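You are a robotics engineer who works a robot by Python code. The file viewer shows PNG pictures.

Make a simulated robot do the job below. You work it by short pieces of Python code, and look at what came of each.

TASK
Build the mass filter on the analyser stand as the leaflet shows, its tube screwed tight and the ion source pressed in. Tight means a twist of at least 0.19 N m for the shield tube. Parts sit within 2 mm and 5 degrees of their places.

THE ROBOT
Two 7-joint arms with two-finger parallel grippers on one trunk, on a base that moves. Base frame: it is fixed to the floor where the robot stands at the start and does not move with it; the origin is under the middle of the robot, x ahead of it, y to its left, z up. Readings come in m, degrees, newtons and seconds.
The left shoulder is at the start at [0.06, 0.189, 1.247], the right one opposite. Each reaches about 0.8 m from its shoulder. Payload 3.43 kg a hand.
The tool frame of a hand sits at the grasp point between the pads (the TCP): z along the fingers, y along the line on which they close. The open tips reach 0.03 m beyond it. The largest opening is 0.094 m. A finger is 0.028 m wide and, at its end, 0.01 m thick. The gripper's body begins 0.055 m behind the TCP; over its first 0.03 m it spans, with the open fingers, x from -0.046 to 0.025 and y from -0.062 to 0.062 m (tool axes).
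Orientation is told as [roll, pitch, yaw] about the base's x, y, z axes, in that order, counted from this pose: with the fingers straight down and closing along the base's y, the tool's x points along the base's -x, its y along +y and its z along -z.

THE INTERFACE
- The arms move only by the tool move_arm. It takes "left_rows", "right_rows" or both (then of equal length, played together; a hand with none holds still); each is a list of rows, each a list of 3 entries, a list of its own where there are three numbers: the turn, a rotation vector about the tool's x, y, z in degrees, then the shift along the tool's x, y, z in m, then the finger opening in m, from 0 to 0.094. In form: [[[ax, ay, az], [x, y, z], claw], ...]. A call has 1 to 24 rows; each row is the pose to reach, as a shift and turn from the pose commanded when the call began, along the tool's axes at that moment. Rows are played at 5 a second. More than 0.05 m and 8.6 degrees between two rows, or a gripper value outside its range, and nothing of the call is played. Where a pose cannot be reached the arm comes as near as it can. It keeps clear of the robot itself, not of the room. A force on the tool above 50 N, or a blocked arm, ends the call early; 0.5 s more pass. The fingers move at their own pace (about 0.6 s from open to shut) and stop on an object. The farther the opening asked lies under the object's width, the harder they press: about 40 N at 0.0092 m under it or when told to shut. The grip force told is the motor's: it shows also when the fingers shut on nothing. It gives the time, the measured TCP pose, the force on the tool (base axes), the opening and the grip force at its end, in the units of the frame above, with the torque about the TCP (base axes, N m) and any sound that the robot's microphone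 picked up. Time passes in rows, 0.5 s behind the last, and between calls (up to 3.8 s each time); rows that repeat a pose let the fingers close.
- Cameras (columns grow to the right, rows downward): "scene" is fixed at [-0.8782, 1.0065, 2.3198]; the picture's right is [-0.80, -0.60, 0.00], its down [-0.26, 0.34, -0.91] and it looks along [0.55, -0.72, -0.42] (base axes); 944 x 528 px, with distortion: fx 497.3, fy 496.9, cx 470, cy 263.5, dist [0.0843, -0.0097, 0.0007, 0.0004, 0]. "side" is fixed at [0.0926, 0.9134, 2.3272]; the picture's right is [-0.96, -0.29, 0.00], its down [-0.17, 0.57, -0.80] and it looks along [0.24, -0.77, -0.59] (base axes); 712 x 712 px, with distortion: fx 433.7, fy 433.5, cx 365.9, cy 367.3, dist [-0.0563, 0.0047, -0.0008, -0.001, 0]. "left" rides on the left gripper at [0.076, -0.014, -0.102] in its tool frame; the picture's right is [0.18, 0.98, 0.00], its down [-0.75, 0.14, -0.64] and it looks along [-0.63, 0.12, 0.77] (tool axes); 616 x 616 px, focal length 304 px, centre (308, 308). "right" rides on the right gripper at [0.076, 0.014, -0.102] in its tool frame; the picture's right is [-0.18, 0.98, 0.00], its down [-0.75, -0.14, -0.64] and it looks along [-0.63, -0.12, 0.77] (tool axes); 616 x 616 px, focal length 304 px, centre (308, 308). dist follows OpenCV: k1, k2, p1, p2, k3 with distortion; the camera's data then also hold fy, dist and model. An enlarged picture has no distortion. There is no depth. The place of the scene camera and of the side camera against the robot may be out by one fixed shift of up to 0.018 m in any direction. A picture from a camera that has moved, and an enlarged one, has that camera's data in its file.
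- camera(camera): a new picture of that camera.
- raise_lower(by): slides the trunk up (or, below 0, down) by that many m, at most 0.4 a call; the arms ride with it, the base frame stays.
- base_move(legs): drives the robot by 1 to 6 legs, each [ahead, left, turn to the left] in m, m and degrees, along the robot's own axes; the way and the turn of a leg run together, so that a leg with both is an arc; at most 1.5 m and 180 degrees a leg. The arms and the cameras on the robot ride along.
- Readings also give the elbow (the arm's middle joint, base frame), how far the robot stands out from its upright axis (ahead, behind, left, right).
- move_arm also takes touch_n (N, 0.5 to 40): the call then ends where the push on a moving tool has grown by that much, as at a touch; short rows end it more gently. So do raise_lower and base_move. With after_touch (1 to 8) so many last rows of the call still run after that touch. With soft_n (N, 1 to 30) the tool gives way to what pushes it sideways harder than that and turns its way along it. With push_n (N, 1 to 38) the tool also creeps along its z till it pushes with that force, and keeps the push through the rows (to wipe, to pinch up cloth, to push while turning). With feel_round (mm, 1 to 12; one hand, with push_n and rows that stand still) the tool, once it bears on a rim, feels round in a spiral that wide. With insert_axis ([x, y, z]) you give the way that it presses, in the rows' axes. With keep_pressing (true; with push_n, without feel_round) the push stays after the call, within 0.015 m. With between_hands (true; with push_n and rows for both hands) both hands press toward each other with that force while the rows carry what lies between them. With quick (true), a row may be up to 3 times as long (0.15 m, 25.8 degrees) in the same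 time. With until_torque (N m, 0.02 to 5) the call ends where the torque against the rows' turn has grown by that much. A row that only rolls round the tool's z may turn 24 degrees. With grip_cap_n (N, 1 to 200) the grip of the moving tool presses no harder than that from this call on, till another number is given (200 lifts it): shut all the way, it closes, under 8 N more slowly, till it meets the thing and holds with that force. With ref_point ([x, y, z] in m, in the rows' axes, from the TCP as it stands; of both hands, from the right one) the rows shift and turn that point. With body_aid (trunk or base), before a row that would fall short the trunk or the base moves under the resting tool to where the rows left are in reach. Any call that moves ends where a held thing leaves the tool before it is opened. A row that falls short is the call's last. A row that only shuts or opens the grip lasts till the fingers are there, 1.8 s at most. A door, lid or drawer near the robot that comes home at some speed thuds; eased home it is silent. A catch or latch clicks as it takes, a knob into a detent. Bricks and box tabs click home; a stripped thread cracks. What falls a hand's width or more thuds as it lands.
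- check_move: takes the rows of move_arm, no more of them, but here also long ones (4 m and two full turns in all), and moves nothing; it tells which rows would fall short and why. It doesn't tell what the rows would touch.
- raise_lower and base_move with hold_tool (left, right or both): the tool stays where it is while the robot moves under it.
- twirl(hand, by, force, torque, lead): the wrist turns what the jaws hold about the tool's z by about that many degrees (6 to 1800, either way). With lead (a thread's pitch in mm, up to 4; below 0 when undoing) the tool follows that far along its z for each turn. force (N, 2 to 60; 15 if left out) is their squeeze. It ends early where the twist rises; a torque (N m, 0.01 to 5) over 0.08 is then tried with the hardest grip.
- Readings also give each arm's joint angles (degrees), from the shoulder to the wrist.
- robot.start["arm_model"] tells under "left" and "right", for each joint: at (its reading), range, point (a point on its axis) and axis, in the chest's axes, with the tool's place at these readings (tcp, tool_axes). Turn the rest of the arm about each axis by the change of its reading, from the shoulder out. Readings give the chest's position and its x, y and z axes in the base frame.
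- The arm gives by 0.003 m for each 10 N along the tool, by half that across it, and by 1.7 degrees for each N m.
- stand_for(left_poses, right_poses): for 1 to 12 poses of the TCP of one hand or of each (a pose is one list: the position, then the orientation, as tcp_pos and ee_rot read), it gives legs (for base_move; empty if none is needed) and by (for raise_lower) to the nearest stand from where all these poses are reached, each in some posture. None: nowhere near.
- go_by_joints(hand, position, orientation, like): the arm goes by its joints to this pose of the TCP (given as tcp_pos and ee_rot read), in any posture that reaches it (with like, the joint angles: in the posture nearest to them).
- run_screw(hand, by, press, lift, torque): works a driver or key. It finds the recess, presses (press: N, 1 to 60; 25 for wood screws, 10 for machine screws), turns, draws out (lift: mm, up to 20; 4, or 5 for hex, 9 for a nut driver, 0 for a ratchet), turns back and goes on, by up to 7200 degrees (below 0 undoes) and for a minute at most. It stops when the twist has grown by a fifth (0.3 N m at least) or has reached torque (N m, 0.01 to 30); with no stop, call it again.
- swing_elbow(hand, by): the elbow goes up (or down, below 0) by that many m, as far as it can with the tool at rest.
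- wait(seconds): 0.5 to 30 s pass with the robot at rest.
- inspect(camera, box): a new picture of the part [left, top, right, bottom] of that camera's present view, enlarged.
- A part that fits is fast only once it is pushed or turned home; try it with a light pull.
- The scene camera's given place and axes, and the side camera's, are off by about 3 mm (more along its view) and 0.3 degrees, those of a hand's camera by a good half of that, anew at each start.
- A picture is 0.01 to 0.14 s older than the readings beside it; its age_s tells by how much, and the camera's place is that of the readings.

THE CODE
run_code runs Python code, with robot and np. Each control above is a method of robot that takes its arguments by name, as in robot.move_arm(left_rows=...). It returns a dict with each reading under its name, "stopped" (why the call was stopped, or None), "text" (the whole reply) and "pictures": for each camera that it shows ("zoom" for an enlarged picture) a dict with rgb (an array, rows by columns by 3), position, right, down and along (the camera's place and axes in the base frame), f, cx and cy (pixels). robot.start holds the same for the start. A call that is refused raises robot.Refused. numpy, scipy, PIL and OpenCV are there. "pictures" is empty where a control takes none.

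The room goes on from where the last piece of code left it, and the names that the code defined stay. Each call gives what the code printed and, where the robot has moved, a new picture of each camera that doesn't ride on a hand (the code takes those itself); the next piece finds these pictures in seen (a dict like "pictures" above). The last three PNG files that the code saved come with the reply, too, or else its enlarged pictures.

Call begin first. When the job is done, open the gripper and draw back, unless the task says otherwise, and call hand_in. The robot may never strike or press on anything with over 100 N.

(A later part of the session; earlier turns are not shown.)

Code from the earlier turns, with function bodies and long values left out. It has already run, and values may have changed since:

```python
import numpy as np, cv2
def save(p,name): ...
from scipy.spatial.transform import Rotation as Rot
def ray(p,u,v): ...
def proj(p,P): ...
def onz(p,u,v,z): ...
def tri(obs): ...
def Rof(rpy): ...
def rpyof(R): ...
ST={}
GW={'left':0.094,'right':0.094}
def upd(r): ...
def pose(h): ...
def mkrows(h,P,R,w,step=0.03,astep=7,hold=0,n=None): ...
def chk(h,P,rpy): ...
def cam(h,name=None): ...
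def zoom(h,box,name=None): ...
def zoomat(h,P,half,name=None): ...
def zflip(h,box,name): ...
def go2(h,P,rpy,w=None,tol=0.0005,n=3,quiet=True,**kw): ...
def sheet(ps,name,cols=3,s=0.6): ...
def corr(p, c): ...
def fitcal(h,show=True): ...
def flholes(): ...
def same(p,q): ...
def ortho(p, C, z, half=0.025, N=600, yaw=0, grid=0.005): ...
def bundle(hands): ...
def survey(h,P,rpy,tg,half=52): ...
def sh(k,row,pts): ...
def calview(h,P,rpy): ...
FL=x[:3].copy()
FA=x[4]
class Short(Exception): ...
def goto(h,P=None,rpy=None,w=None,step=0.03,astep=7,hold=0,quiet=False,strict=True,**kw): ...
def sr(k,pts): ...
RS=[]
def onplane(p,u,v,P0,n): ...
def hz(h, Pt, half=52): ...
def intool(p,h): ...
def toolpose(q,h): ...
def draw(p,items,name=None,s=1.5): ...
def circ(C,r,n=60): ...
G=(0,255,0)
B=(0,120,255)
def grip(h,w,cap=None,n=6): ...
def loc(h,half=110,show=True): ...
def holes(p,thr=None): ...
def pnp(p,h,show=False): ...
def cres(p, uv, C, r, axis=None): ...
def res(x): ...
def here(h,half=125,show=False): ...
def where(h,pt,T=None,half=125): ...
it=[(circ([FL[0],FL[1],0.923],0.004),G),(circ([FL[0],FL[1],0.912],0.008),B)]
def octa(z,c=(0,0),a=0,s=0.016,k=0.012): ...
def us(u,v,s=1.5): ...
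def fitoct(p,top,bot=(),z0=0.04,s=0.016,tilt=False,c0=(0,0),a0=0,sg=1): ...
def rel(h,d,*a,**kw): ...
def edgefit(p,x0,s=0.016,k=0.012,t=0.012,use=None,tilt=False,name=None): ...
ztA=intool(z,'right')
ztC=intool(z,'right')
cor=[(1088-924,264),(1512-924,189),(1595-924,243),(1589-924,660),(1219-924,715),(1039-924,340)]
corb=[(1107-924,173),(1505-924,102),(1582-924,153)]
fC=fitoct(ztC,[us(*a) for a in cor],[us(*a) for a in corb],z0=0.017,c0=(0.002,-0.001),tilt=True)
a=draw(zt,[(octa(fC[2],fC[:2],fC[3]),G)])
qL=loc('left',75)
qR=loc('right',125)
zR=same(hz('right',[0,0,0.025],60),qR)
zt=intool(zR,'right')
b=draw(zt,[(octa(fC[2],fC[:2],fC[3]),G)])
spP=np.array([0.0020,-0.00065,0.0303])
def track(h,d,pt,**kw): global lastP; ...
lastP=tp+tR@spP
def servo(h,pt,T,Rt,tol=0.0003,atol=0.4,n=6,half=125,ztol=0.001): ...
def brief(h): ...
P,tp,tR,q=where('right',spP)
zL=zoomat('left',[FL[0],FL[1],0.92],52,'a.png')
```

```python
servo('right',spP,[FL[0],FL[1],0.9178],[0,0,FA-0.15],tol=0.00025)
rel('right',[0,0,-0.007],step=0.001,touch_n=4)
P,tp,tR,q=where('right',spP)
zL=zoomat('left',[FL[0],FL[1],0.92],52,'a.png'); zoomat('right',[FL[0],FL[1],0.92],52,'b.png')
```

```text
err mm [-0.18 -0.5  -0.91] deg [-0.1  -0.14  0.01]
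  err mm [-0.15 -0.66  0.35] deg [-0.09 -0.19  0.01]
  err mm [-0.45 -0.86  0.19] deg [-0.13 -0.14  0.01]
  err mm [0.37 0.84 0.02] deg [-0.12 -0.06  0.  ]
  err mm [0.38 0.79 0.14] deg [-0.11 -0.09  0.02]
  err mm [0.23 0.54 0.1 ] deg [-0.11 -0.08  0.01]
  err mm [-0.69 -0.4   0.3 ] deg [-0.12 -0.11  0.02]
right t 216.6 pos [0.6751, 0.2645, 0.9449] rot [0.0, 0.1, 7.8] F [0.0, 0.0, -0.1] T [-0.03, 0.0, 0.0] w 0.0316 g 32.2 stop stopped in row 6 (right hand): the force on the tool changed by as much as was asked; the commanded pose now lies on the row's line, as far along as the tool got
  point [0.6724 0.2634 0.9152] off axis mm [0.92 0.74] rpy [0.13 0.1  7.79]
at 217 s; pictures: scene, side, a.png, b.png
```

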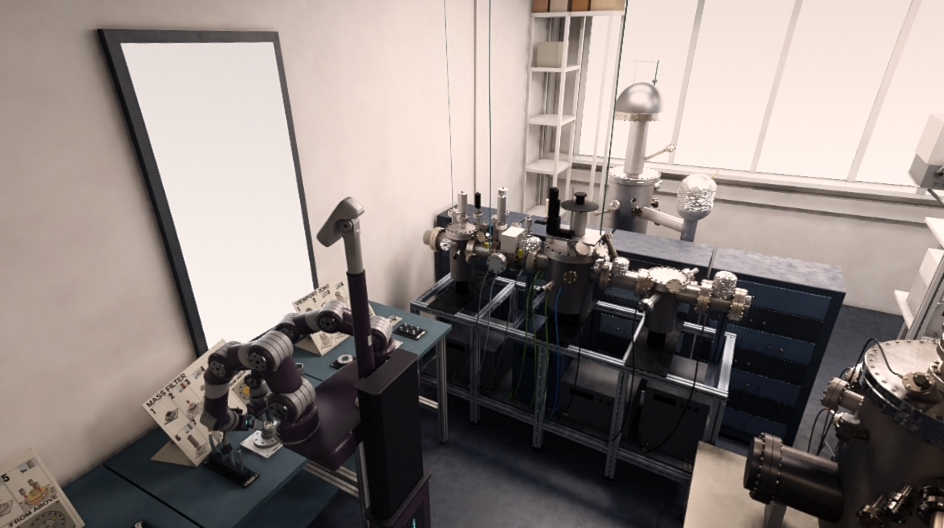

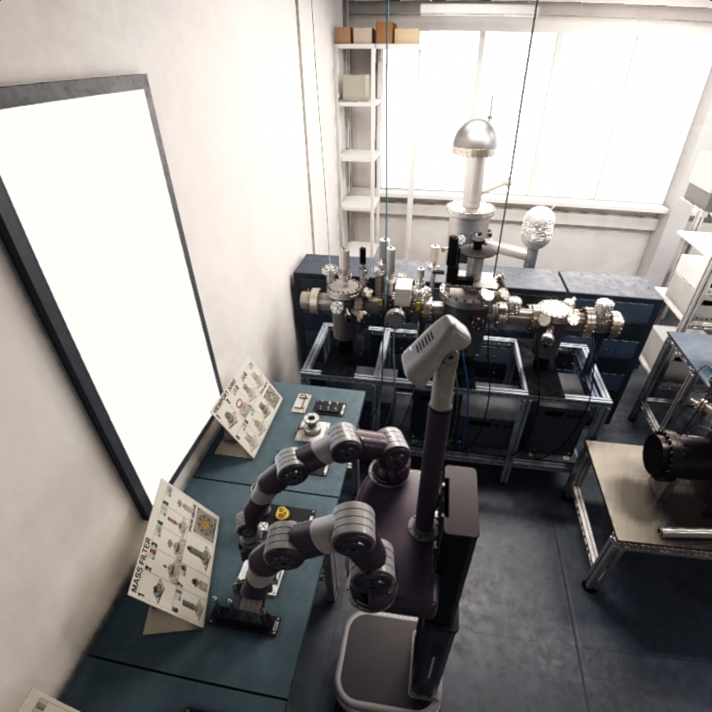

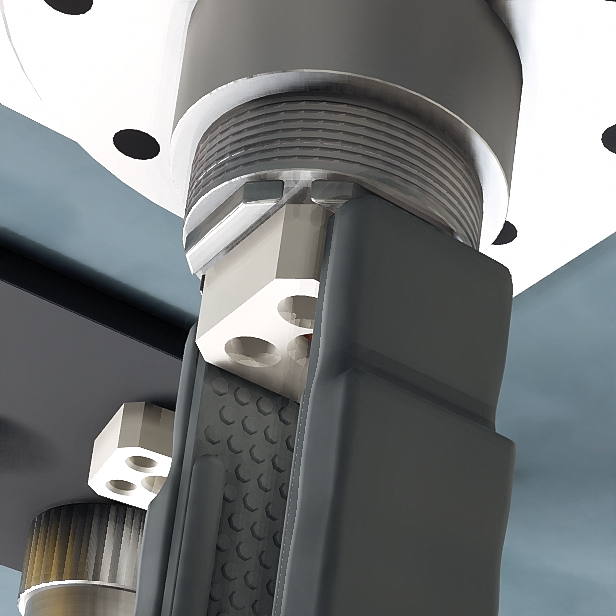

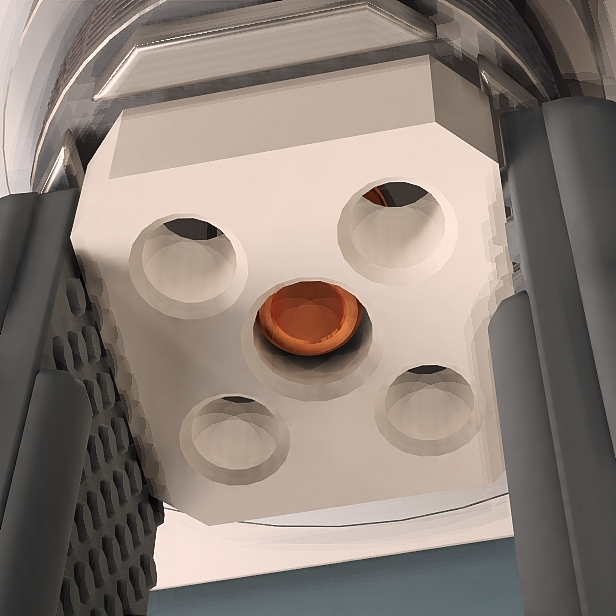

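```python
def slide(h,d,push,n=4,hold=4,**kw):
    p0,Rc=pose(h); dd=Rc.T@np.array(d,float)
    rows=[[[0,0,0],list(map(float,dd*(i+1)/n)),GW[h]] for i in range(n)]; rows+=[rows[-1]]*hold
    r=upd(robot.move_arm(**{h+'_rows':rows},push_n=push,**kw)); brief(h); return r
slide('right',[-0.001,-0.0008,0],3)
P,tp,tR,q=where('right',spP)
zL=zoomat('left',[FL[0],FL[1],0.92],52,'a.png'); zoomat('right',[FL[0],FL[1],0.92],52,'b.png')
```

```text
right t 218.4 pos [0.6737, 0.2643, 0.9435] rot [-0.1, 0.1, 7.8] F [-0.8, -0.9, 2.8] T [-0.05, -0.05, -0.01] w 0.0316 g 32.4 stop None
  point [0.6718 0.2629 0.9142] off axis mm [0.26 0.24] rpy [0.05 0.03 7.8 ]
at 218 s; pictures: scene, side, a.png, b.png
```

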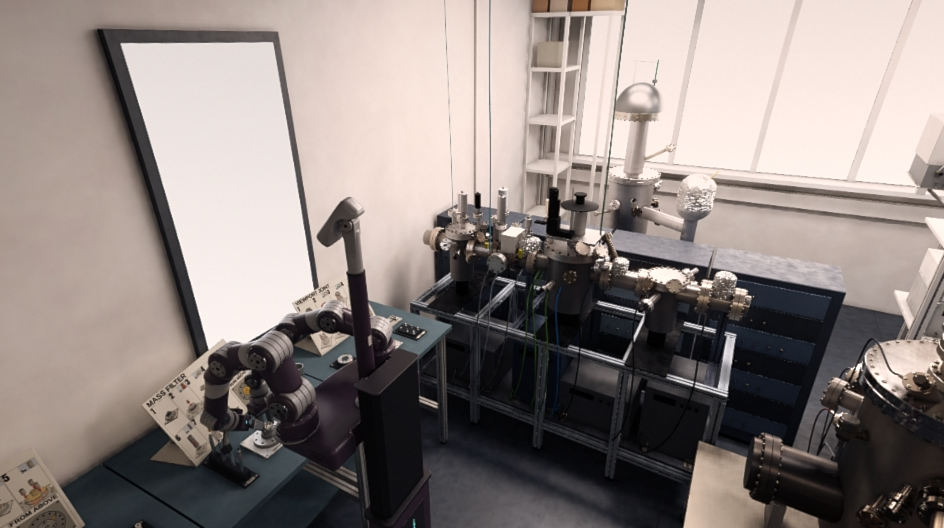

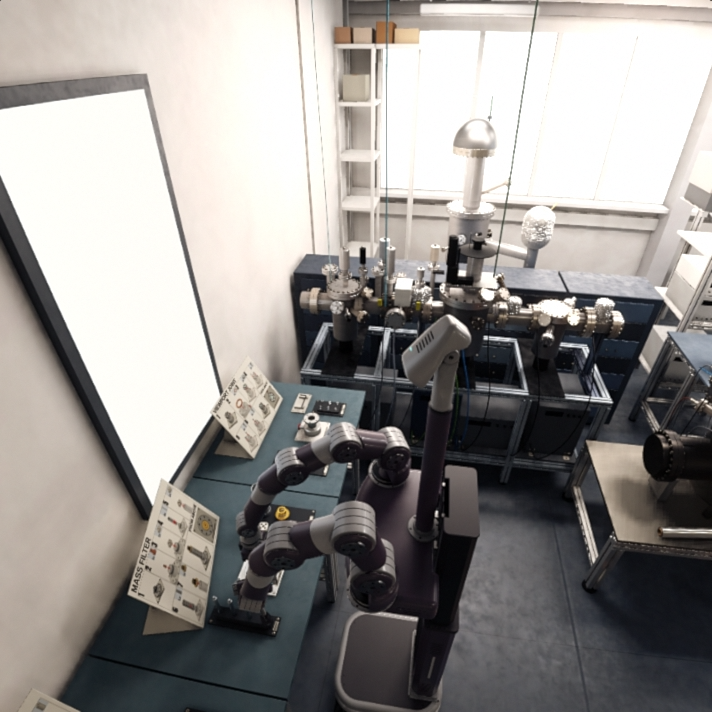

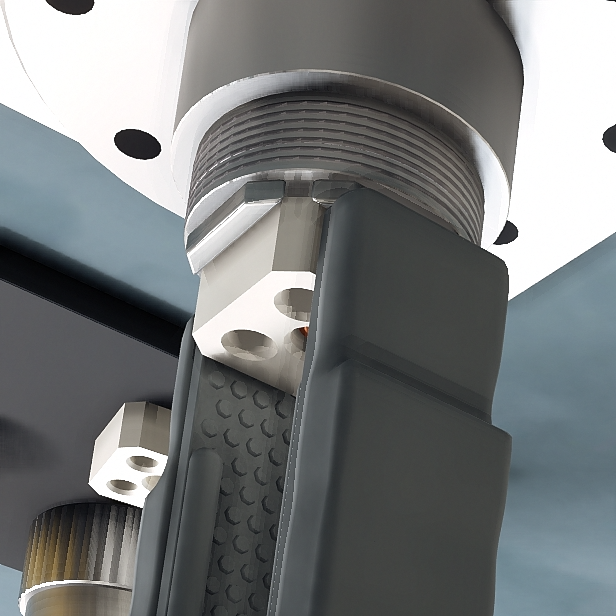

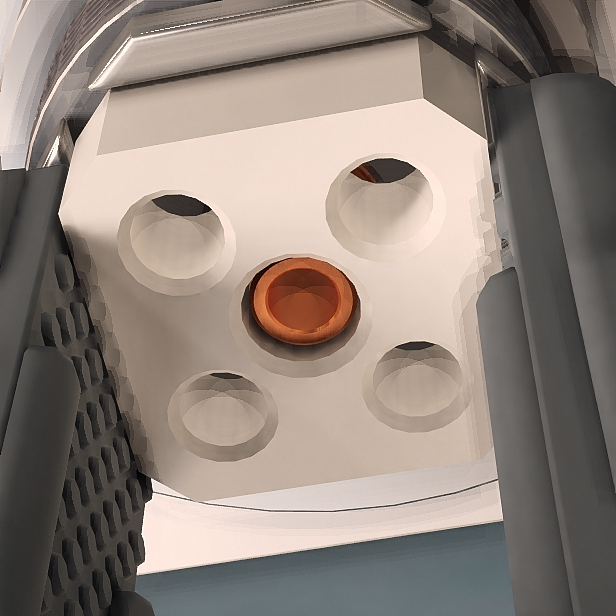

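```python
grip('right',0.040,n=4)
rel('right',[0,0,0.045],step=0.009)
qL=loc('left',75); zL=same(zoomat('left',[FL[0],FL[1],0.918],52),qL)
qR=loc('right',125); zR=same(zoomat('right',[FL[0],FL[1],0.92],52),qR)
it=[(octa(0.924,FL[:2],FA),G)]
sheet([draw(zL,it),draw(zR,it)],'a.png',2,1)
```

```text
right t 219.6 pos [0.6751, 0.2646, 0.943] rot [0.0, 0.1, 7.9] F [-0.2, -0.8, 0.6] T [-0.02, -0.01, 0.03] w 0.0404 g 3.0 stop None
right t 220.5 pos [0.6732, 0.2658, 0.9507] rot [0.1, 0.0, 7.9] F [-0.5, 0.4, -0.2] T [0.04, 0.0, 0.01] w 0.0397 g 0.1 stop stopped in row 3 (right hand): the held thing left the tool; the commanded pose is now the measured one
Traceback (most recent call last):
  File "code43", line 3, in <module>
    rel('right',[0,0,0.045],step=0.009)
    ~~~^^^^^^^^^^^^^^^^^^^^^^^^^^^^^^^^
  File "code36", line 5, in rel
    if r['stopped'] and ('left the tool' in r['stopped'] or not (kw.get('touch_n') or kw.get('feel_round') or kw.get('until_torque'))): raise Short(r['stopped'])
                                                                                                                                        ^^^^^^^^^^^^^^^^^^^^^^^^^
Short: stopped in row 3 (right hand): the held thing left the tool; the commanded pose is now the measured one
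at 220 s; pictures: scene, side
```

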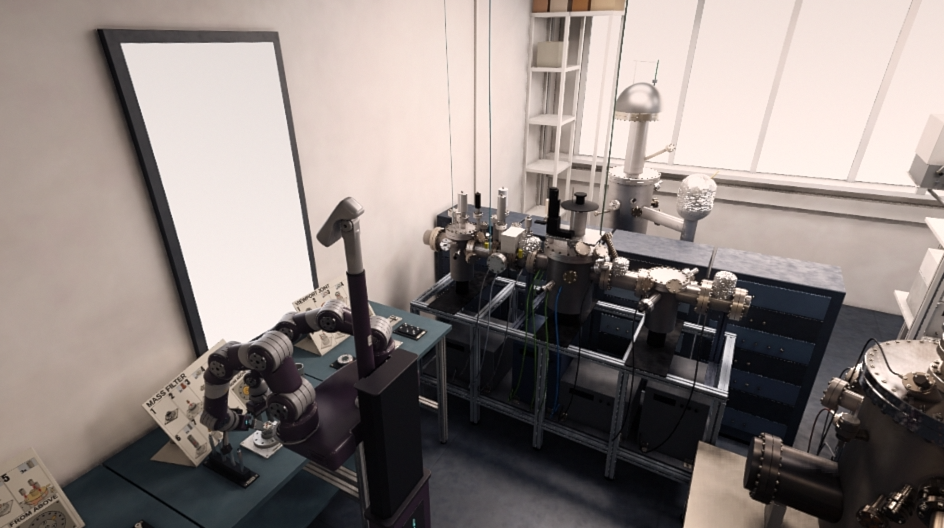

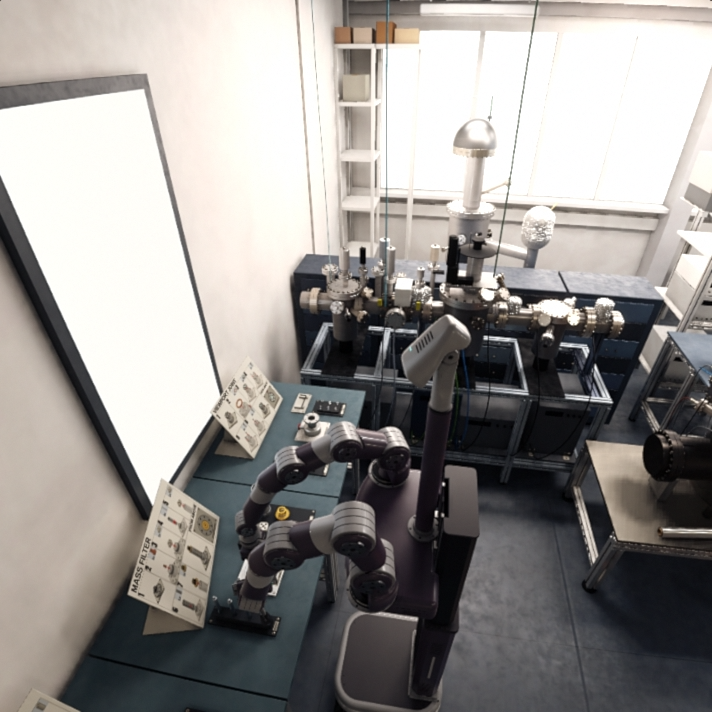

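```python
grip('right',0.05,n=2)
rel('right',[0,0,0.04],step=0.009)
qL=loc('left',75); zL=same(zoomat('left',[FL[0],FL[1],0.918],52),qL)
qR=loc('right',125); zR=same(zoomat('right',[FL[0],FL[1],0.92],52),qR)
it=[(octa(0.924,FL[:2],FA),G)]
sheet([draw(zL,it),draw(zR,it)],'a.png',2,1)
```

```text
right t 221.4 pos [0.6749, 0.2647, 0.9507] rot [0.0, 0.1, 7.9] F [-0.1, -0.1, -0.4] T [0.02, -0.01, 0.01] w 0.0498 g 0.0 stop None
right t 222.8 pos [0.6739, 0.2636, 0.9893] rot [0.0, 0.1, 7.9] F [-0.3, -0.3, 0.1] T [-0.01, 0.03, 0.02] w 0.0498 g 0.1 stop None
pnp left n 6 rms mm 0.010 shift [-0.47  0.78  0.58] deg [-0.08 -0.08 -0.04]
pnp right n 7 rms mm 0.013 shift [ 0.66  0.63 -0.86] deg [-0.02 -0.01  0.03]
at 223 s; pictures: scene, side, a.png
```

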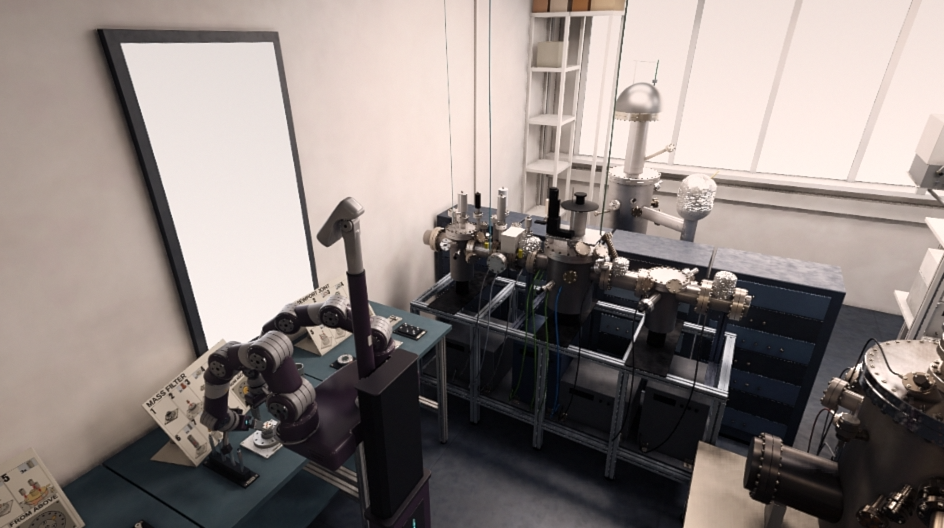

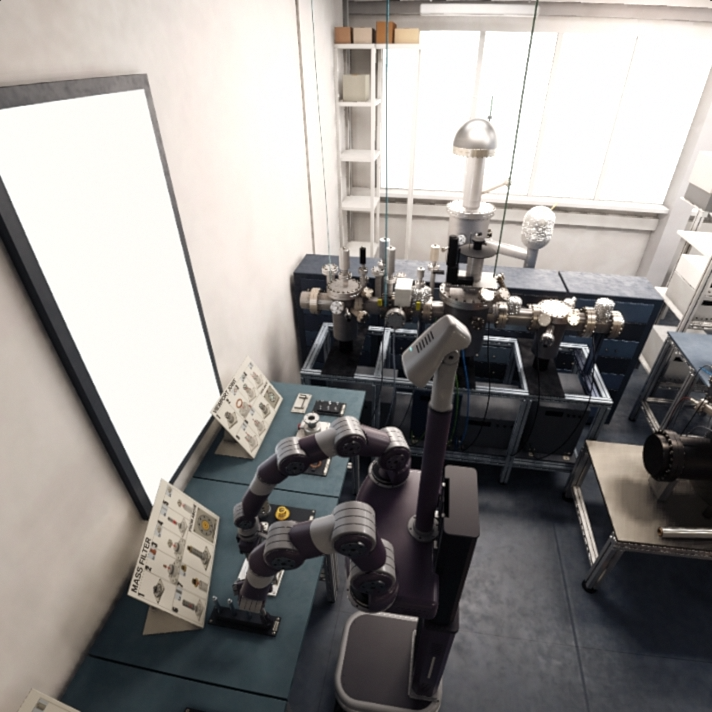

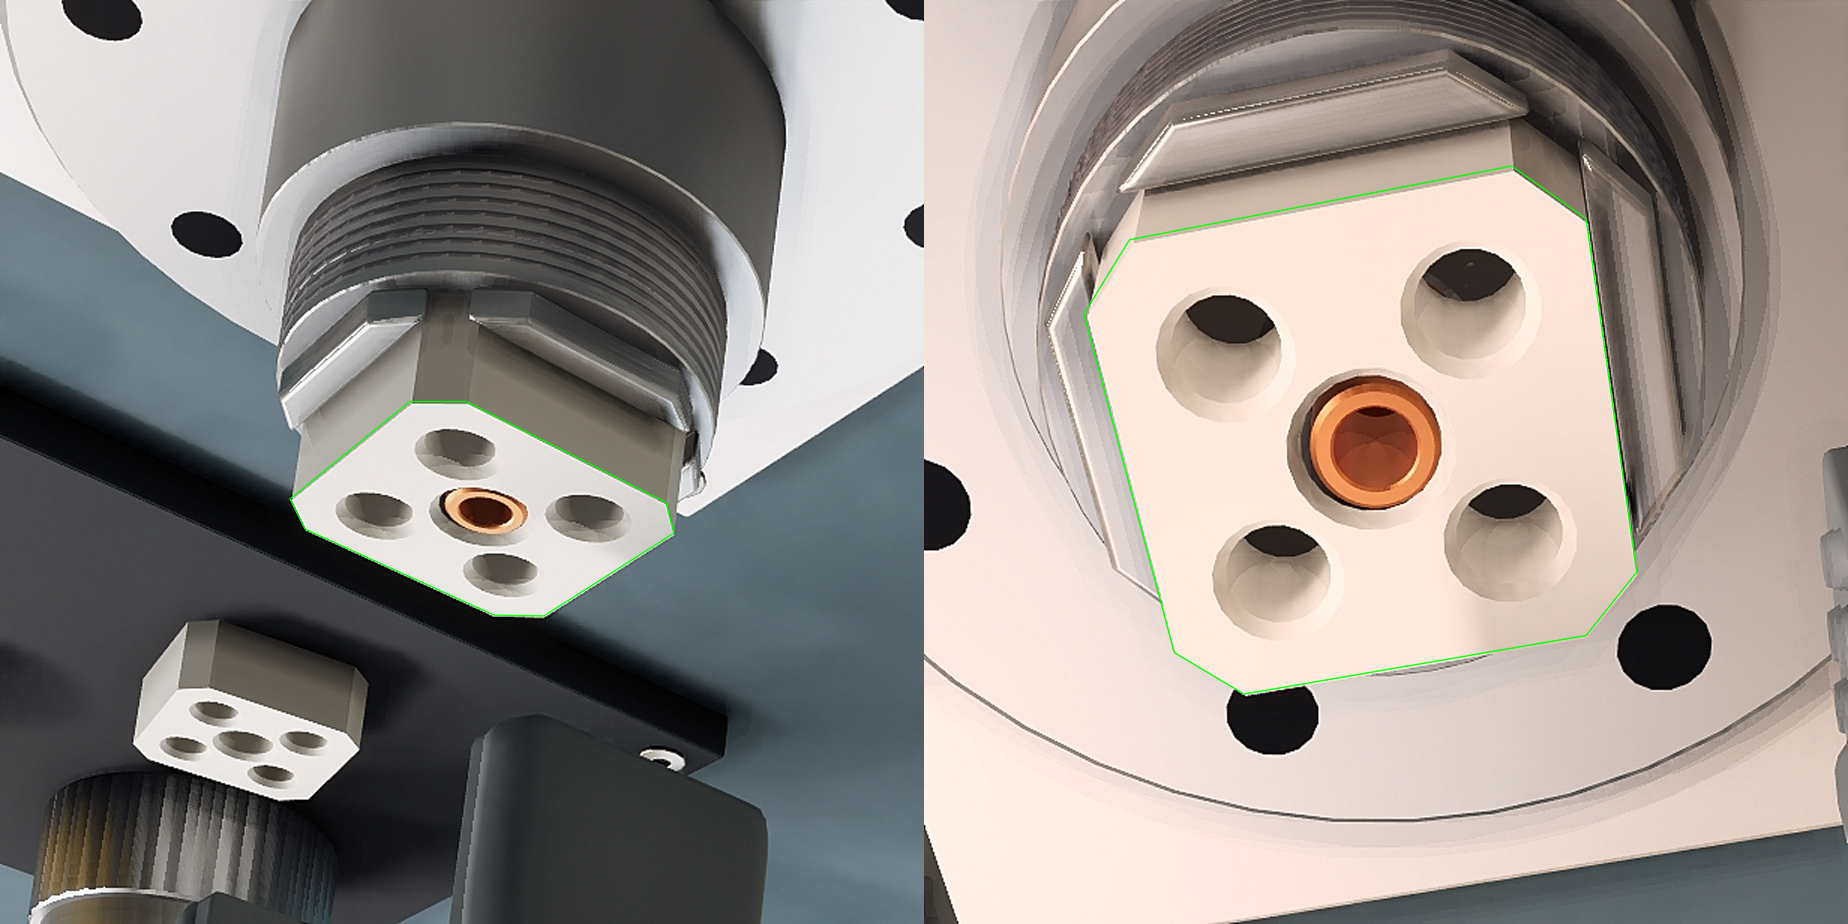

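```python
goto('right',[0.65,0.15,1.06],[0,0,30],w=0.094,quiet=True)
OBS=([0.625,0.112,1.055],[0,-46,72])
chk('right',*OBS)
goto('right',*OBS); print(ST['right_joint angles'])
goto('left',[0.60,0.39,1.10],[0,-20,-45],w=0.026,quiet=True)
goto('left',[0.59,0.41,1.09],[0,0,-37]); print(ST['left_joint angles'])
cam('right','a.png')
RO=np.array([-0.0105,0,0.012])   # rod shoulder in the tool frame when gripped
def above_rod(k,yaw=-37):
    R=Rof([0,0,yaw]); P=RS[k]-R@RO
    goto('left',[P[0],P[1],1.07],R,w=0.026,quiet=True)
    goto('left',[P[0],P[1],1.028],R,step=0.012,hold=1)
above_rod(0)
def fing(w,zt=0.0275):
    return [([[0.014,s*(w/2+0.0007),0.003],[0.014,s*(w/2+0.0007),zt],[-0.014,s*(w/2+0.0007),zt],[-0.014,s*(w/2+0.0007),0.003]],B) for s in (1,-1)]
z=hz('left',[-0.005,0,0.035],60); zt=intool(z,'left'); zz=toolpose(z,'left')[0][2]-0.981; print(zz)
draw(zt,[(circ([RO[0],0,zz],0.006),G),(circ([RO[0],0,zz-0.011],0.002),G)]+fing(ST['left_width']),'b.png')
```

```text
every row is in reach
right t 226.6 pos [0.6223, 0.1122, 1.0557] rot [-0.6, -45.8, 72.3] F [0.4, -0.2, -1.0] T [0.0, -0.01, -0.02] w 0.0941 g 0.0 stop None
[16.2, 8.6, 93.0, 59.8, 82.0, 45.4, -154.4]
left t 229.9 pos [0.5912, 0.407, 1.0904] rot [-0.3, 0.0, -37.0] F [0.1, -1.0, -0.1] T [0.0, 0.01, -0.01] w 0.0259 g 0.0 stop None
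[-4.6, 39.0, 13.8, 110.5, 0.8, 16.8, -41.3]
left t 232.6 pos [0.5666, 0.4281, 1.0281] rot [0.2, 0.4, -36.9] F [-0.2, -0.1, 0.6] T [0.01, -0.02, 0.02] w 0.0259 g 0.1 stop None
0.04813623470442485
at 233 s; pictures: scene, side, a.png, b.png
```

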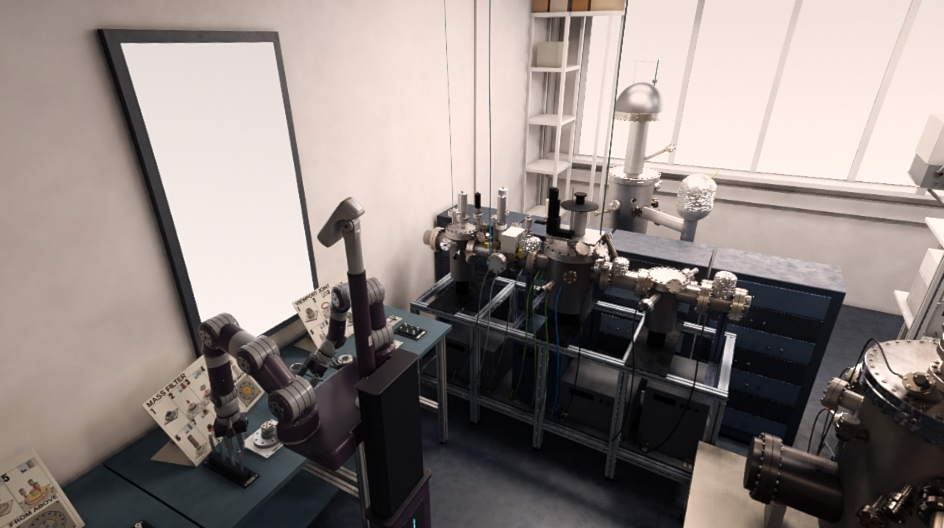

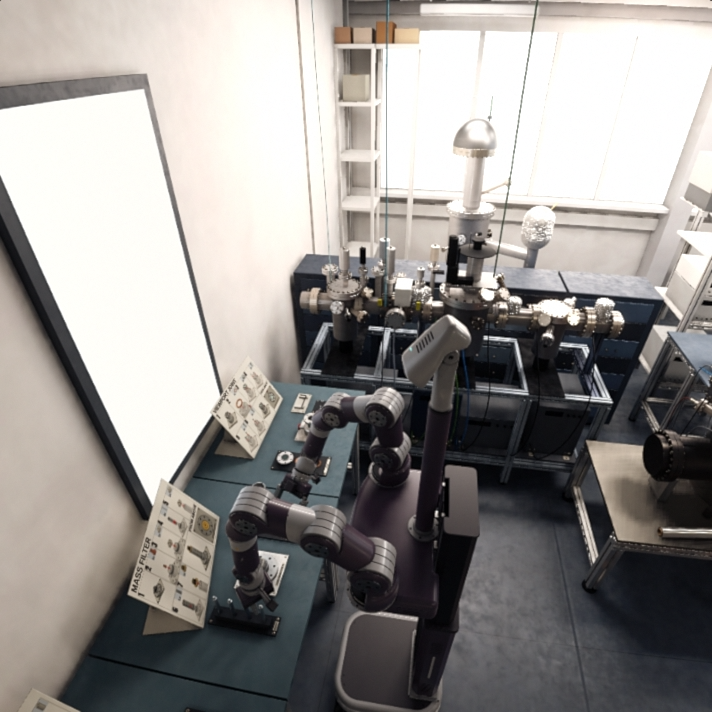

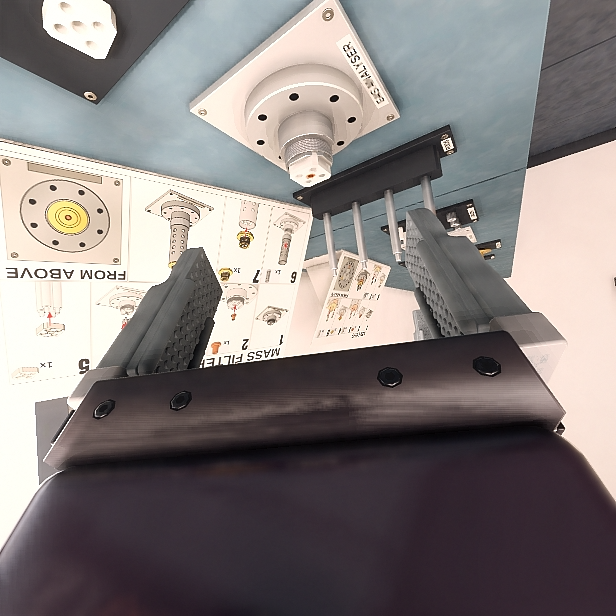

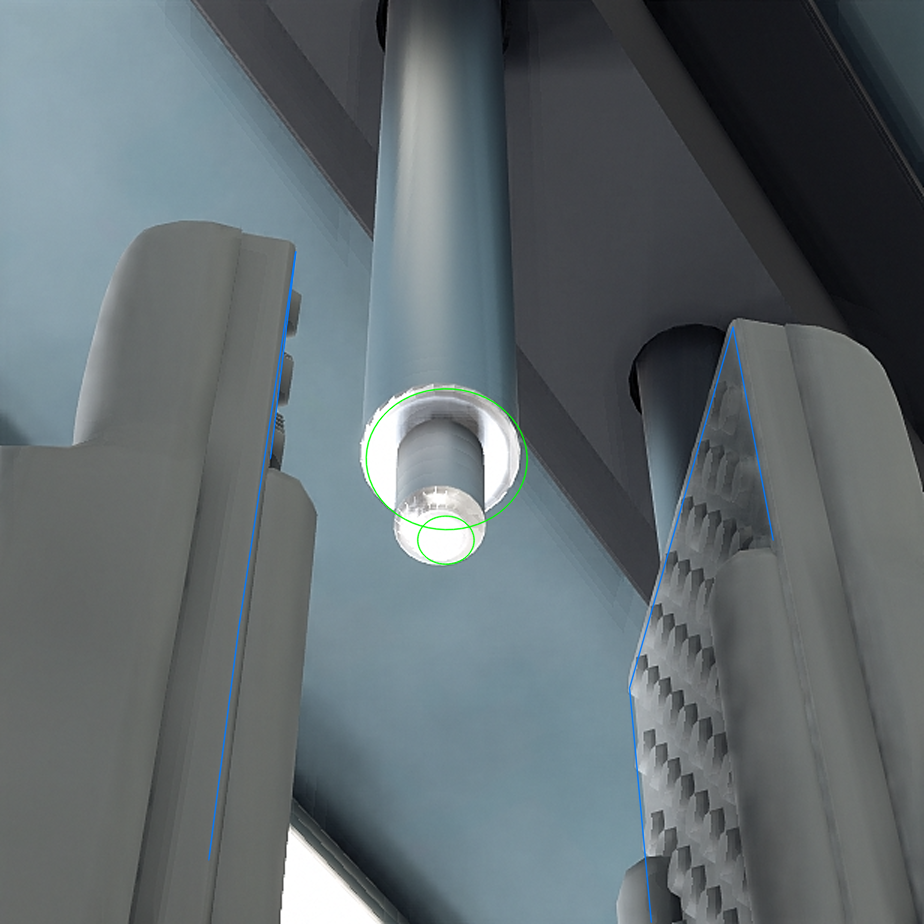

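```python
rel('left',[0,0,-(zz-0.012)+0.0005],step=0.005,touch_n=5)
def rodview(name='a.png'):
    z=hz('left',[-0.0105,0,0.012],52); zt=intool(z,'left'); zz=(toolpose(z,'left')[0][2]+pose('left')[0][2])/2-0.981; print('shoulder z in tool',zz)
    draw(zt,[(circ([RO[0],0,zz],0.006),G),(circ([RO[0],0,zz-0.011],0.002),G)]+fing(ST['left_width']),name); return zt,zz
zt,zz=rodview()
```

```text
left t 234.6 pos [0.566, 0.4276, 0.9924] rot [0.1, 0.5, -36.9] F [-0.5, -0.4, -0.6] T [0.0, -0.03, -0.04] w 0.0259 g 0.0 stop None
shoulder z in tool 0.011212312126326673
at 235 s; pictures: scene, side, a.png
```

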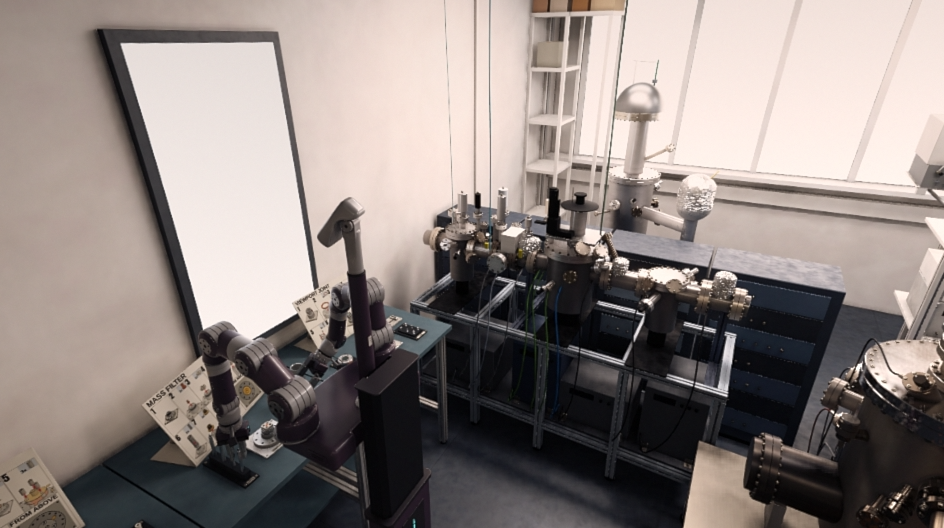

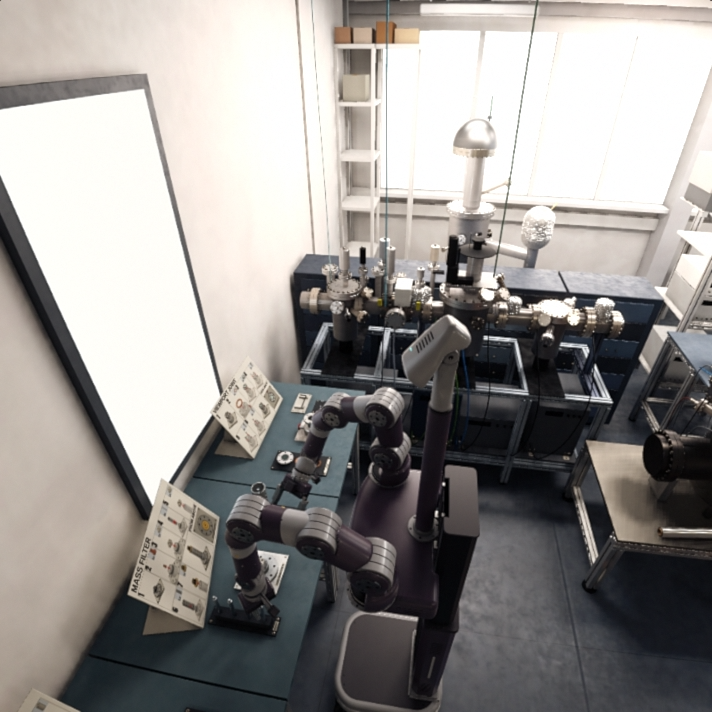

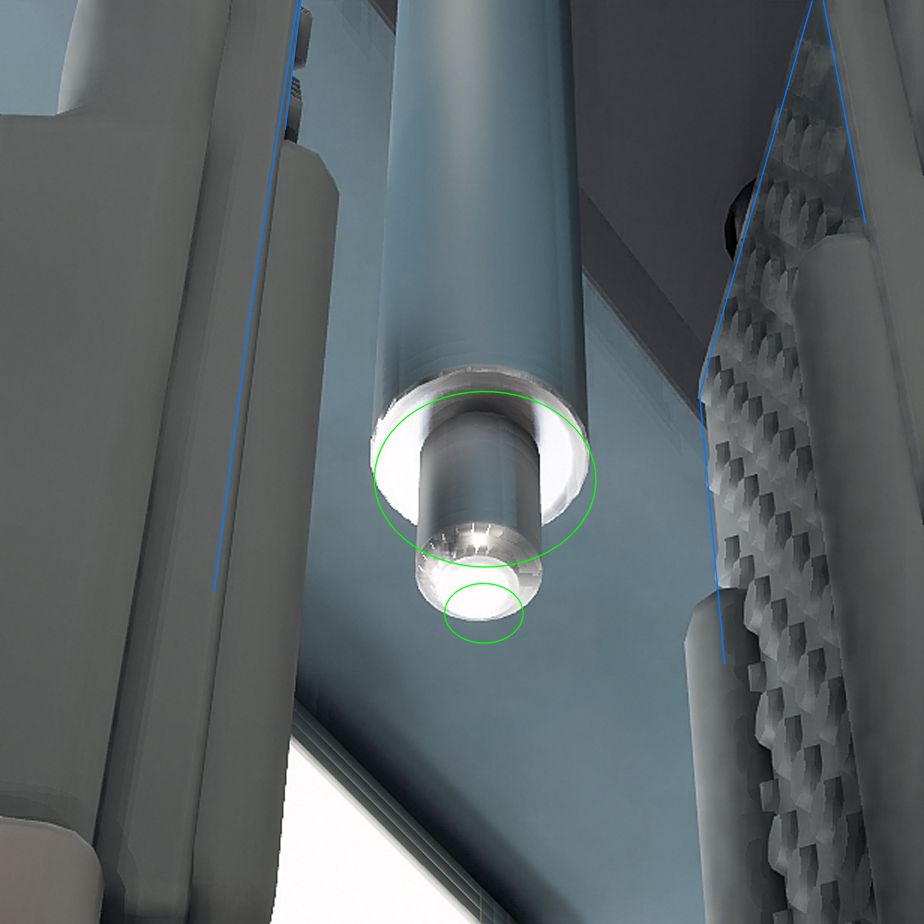

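```python
grip('left',0.0,32)
a=draw(intool(hz('left',[-0.0105,0,0.012],52),'left'),[(circ([RO[0],0,zz],0.006),G)])
rel('left',[0,0,0.008],step=0.002)
assert ST['left_width']>0.009
rel('left',[0,0,0.036],step=0.004)
b=draw(intool(hz('left',[-0.0105,0,0.012],52),'left'),[(circ([RO[0],0,zz],0.006),G)])
sheet([a,b],'a.png',2,0.7)
assert ST['left_width']>0.009
rel('left',[0,0,0.05],step=0.012)
goto('left',[0.66,0.29,1.085],[0,0,-37],step=0.02,hold=2)
upd(robot.wait(seconds=0.5))
cam('right','b.png'); cam('left','c.png')
```

```text
left t 236.4 pos [0.5656, 0.4271, 0.9927] rot [0.0, 0.3, -37.0] F [0.9, -0.6, 3.9] T [-0.09, -0.1, -0.01] w 0.0111 g 27.1 stop None
left t 237.7 pos [0.5667, 0.427, 0.9991] rot [-0.1, 0.7, -37.0] F [-0.4, 0.4, -1.1] T [0.09, 0.08, -0.03] w 0.0111 g 26.7 stop None
left t 239.9 pos [0.5666, 0.4263, 1.0344] rot [0.0, 0.6, -37.0] F [0.4, 0.4, -0.8] T [0.04, 0.0, 0.02] w 0.0111 g 26.4 stop None
left t 241.3 pos [0.5659, 0.4282, 1.0856] rot [0.0, 0.5, -36.9] F [-0.4, 0.8, -0.4] T [0.02, 0.05, -0.01] w 0.0111 g 27.2 stop None
left t 243.6 pos [0.6608, 0.2914, 1.0848] rot [0.1, -0.1, -37.0] F [-0.4, -0.3, -0.4] T [-0.01, -0.01, 0.01] w 0.0111 g 27.0 stop None
at 244 s; pictures: scene, side, a.png, b.png, c.png
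```

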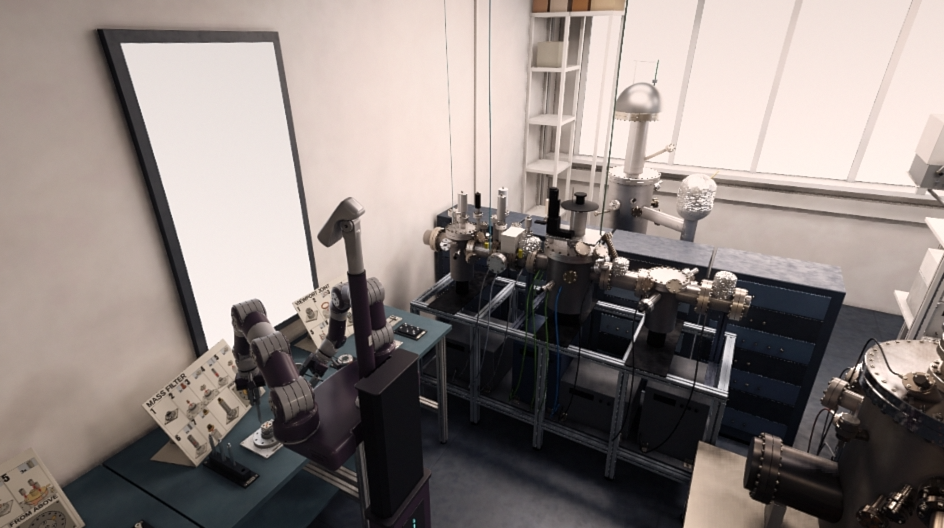

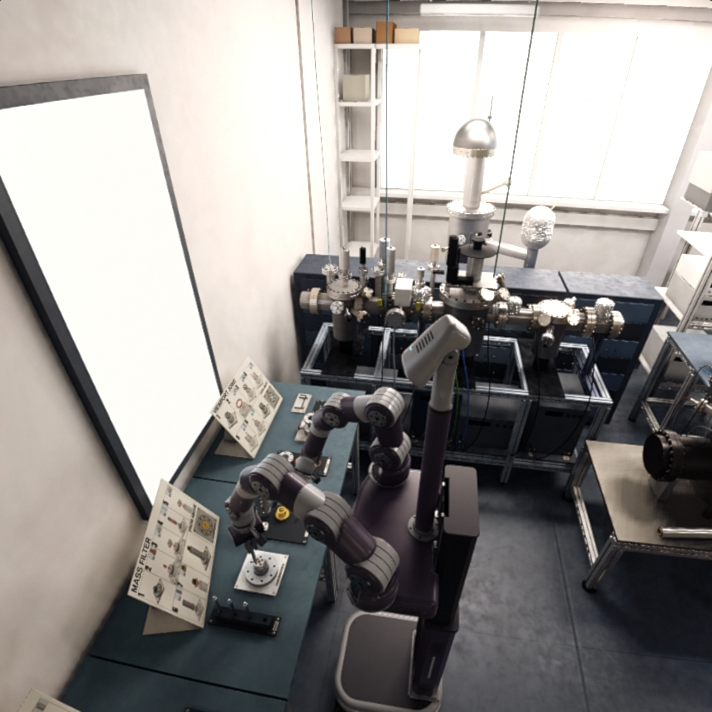

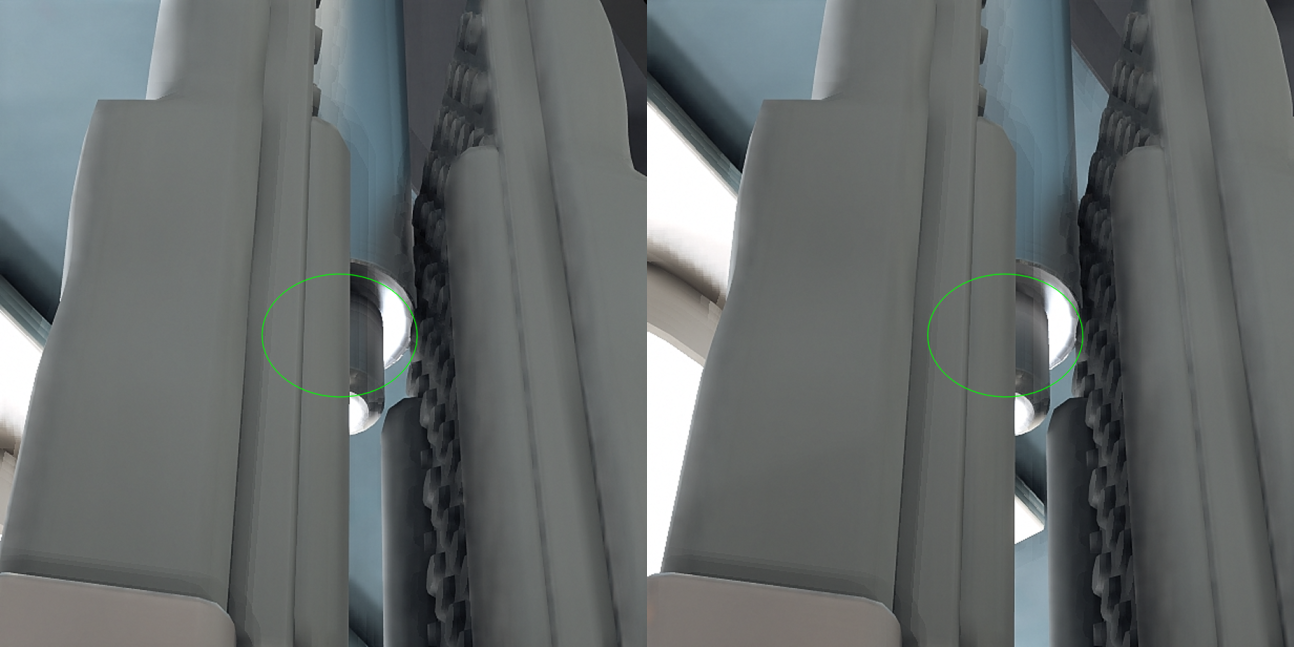

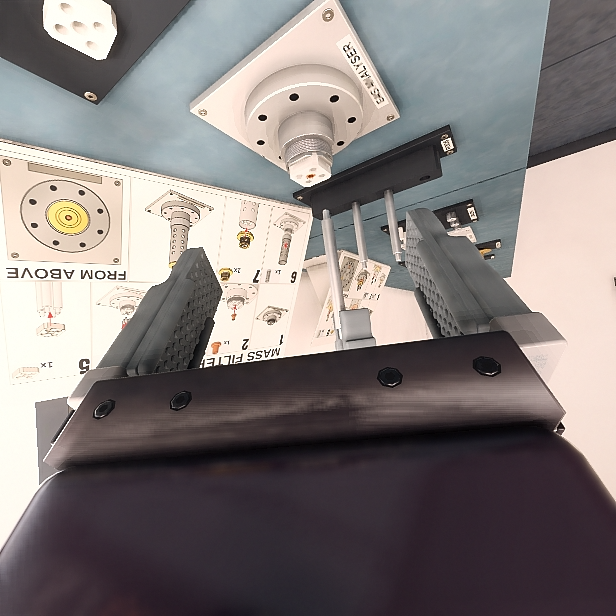

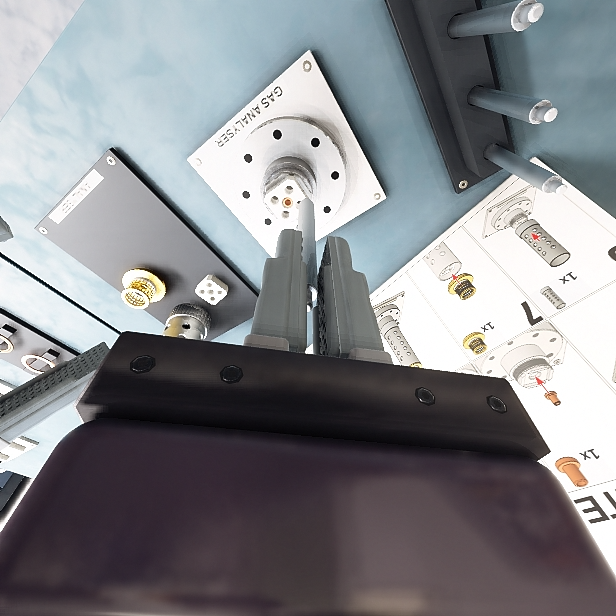

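```python
def rodpics(shp=None,bp=None):
    qR=loc('right',75); qL=loc('left',80); tp,tR=toolpose(qL,'left')
    Bm=tp+tR@np.array([-0.0095,0,0.122] if bp is None else bp); Tp=tp+tR@np.array([-0.0095,0,0.028])
    d={'tp':tp,'tR':tR}
    d['Rb']=same(zoomat('right',Bm,40),qR); d['Lb']=same(zoomat('left',Bm+[0,0,0.02],40),qL); d['Rt']=same(zoomat('right',Tp,40),qR)
    return d
D=rodpics()
sheet([D['Rb'],D['Lb'],D['Rt']],'a.png',3,1)
```

```text
pnp right n 6 rms mm 0.008 shift [-0.37  0.17  2.59] deg [-0.01  0.02 -0.07]
pnp left n 7 rms mm 0.015 shift [-0.23  0.3  -0.02] deg [ 0.01 -0.   -0.02]
at 244 s; pictures: a.png
```

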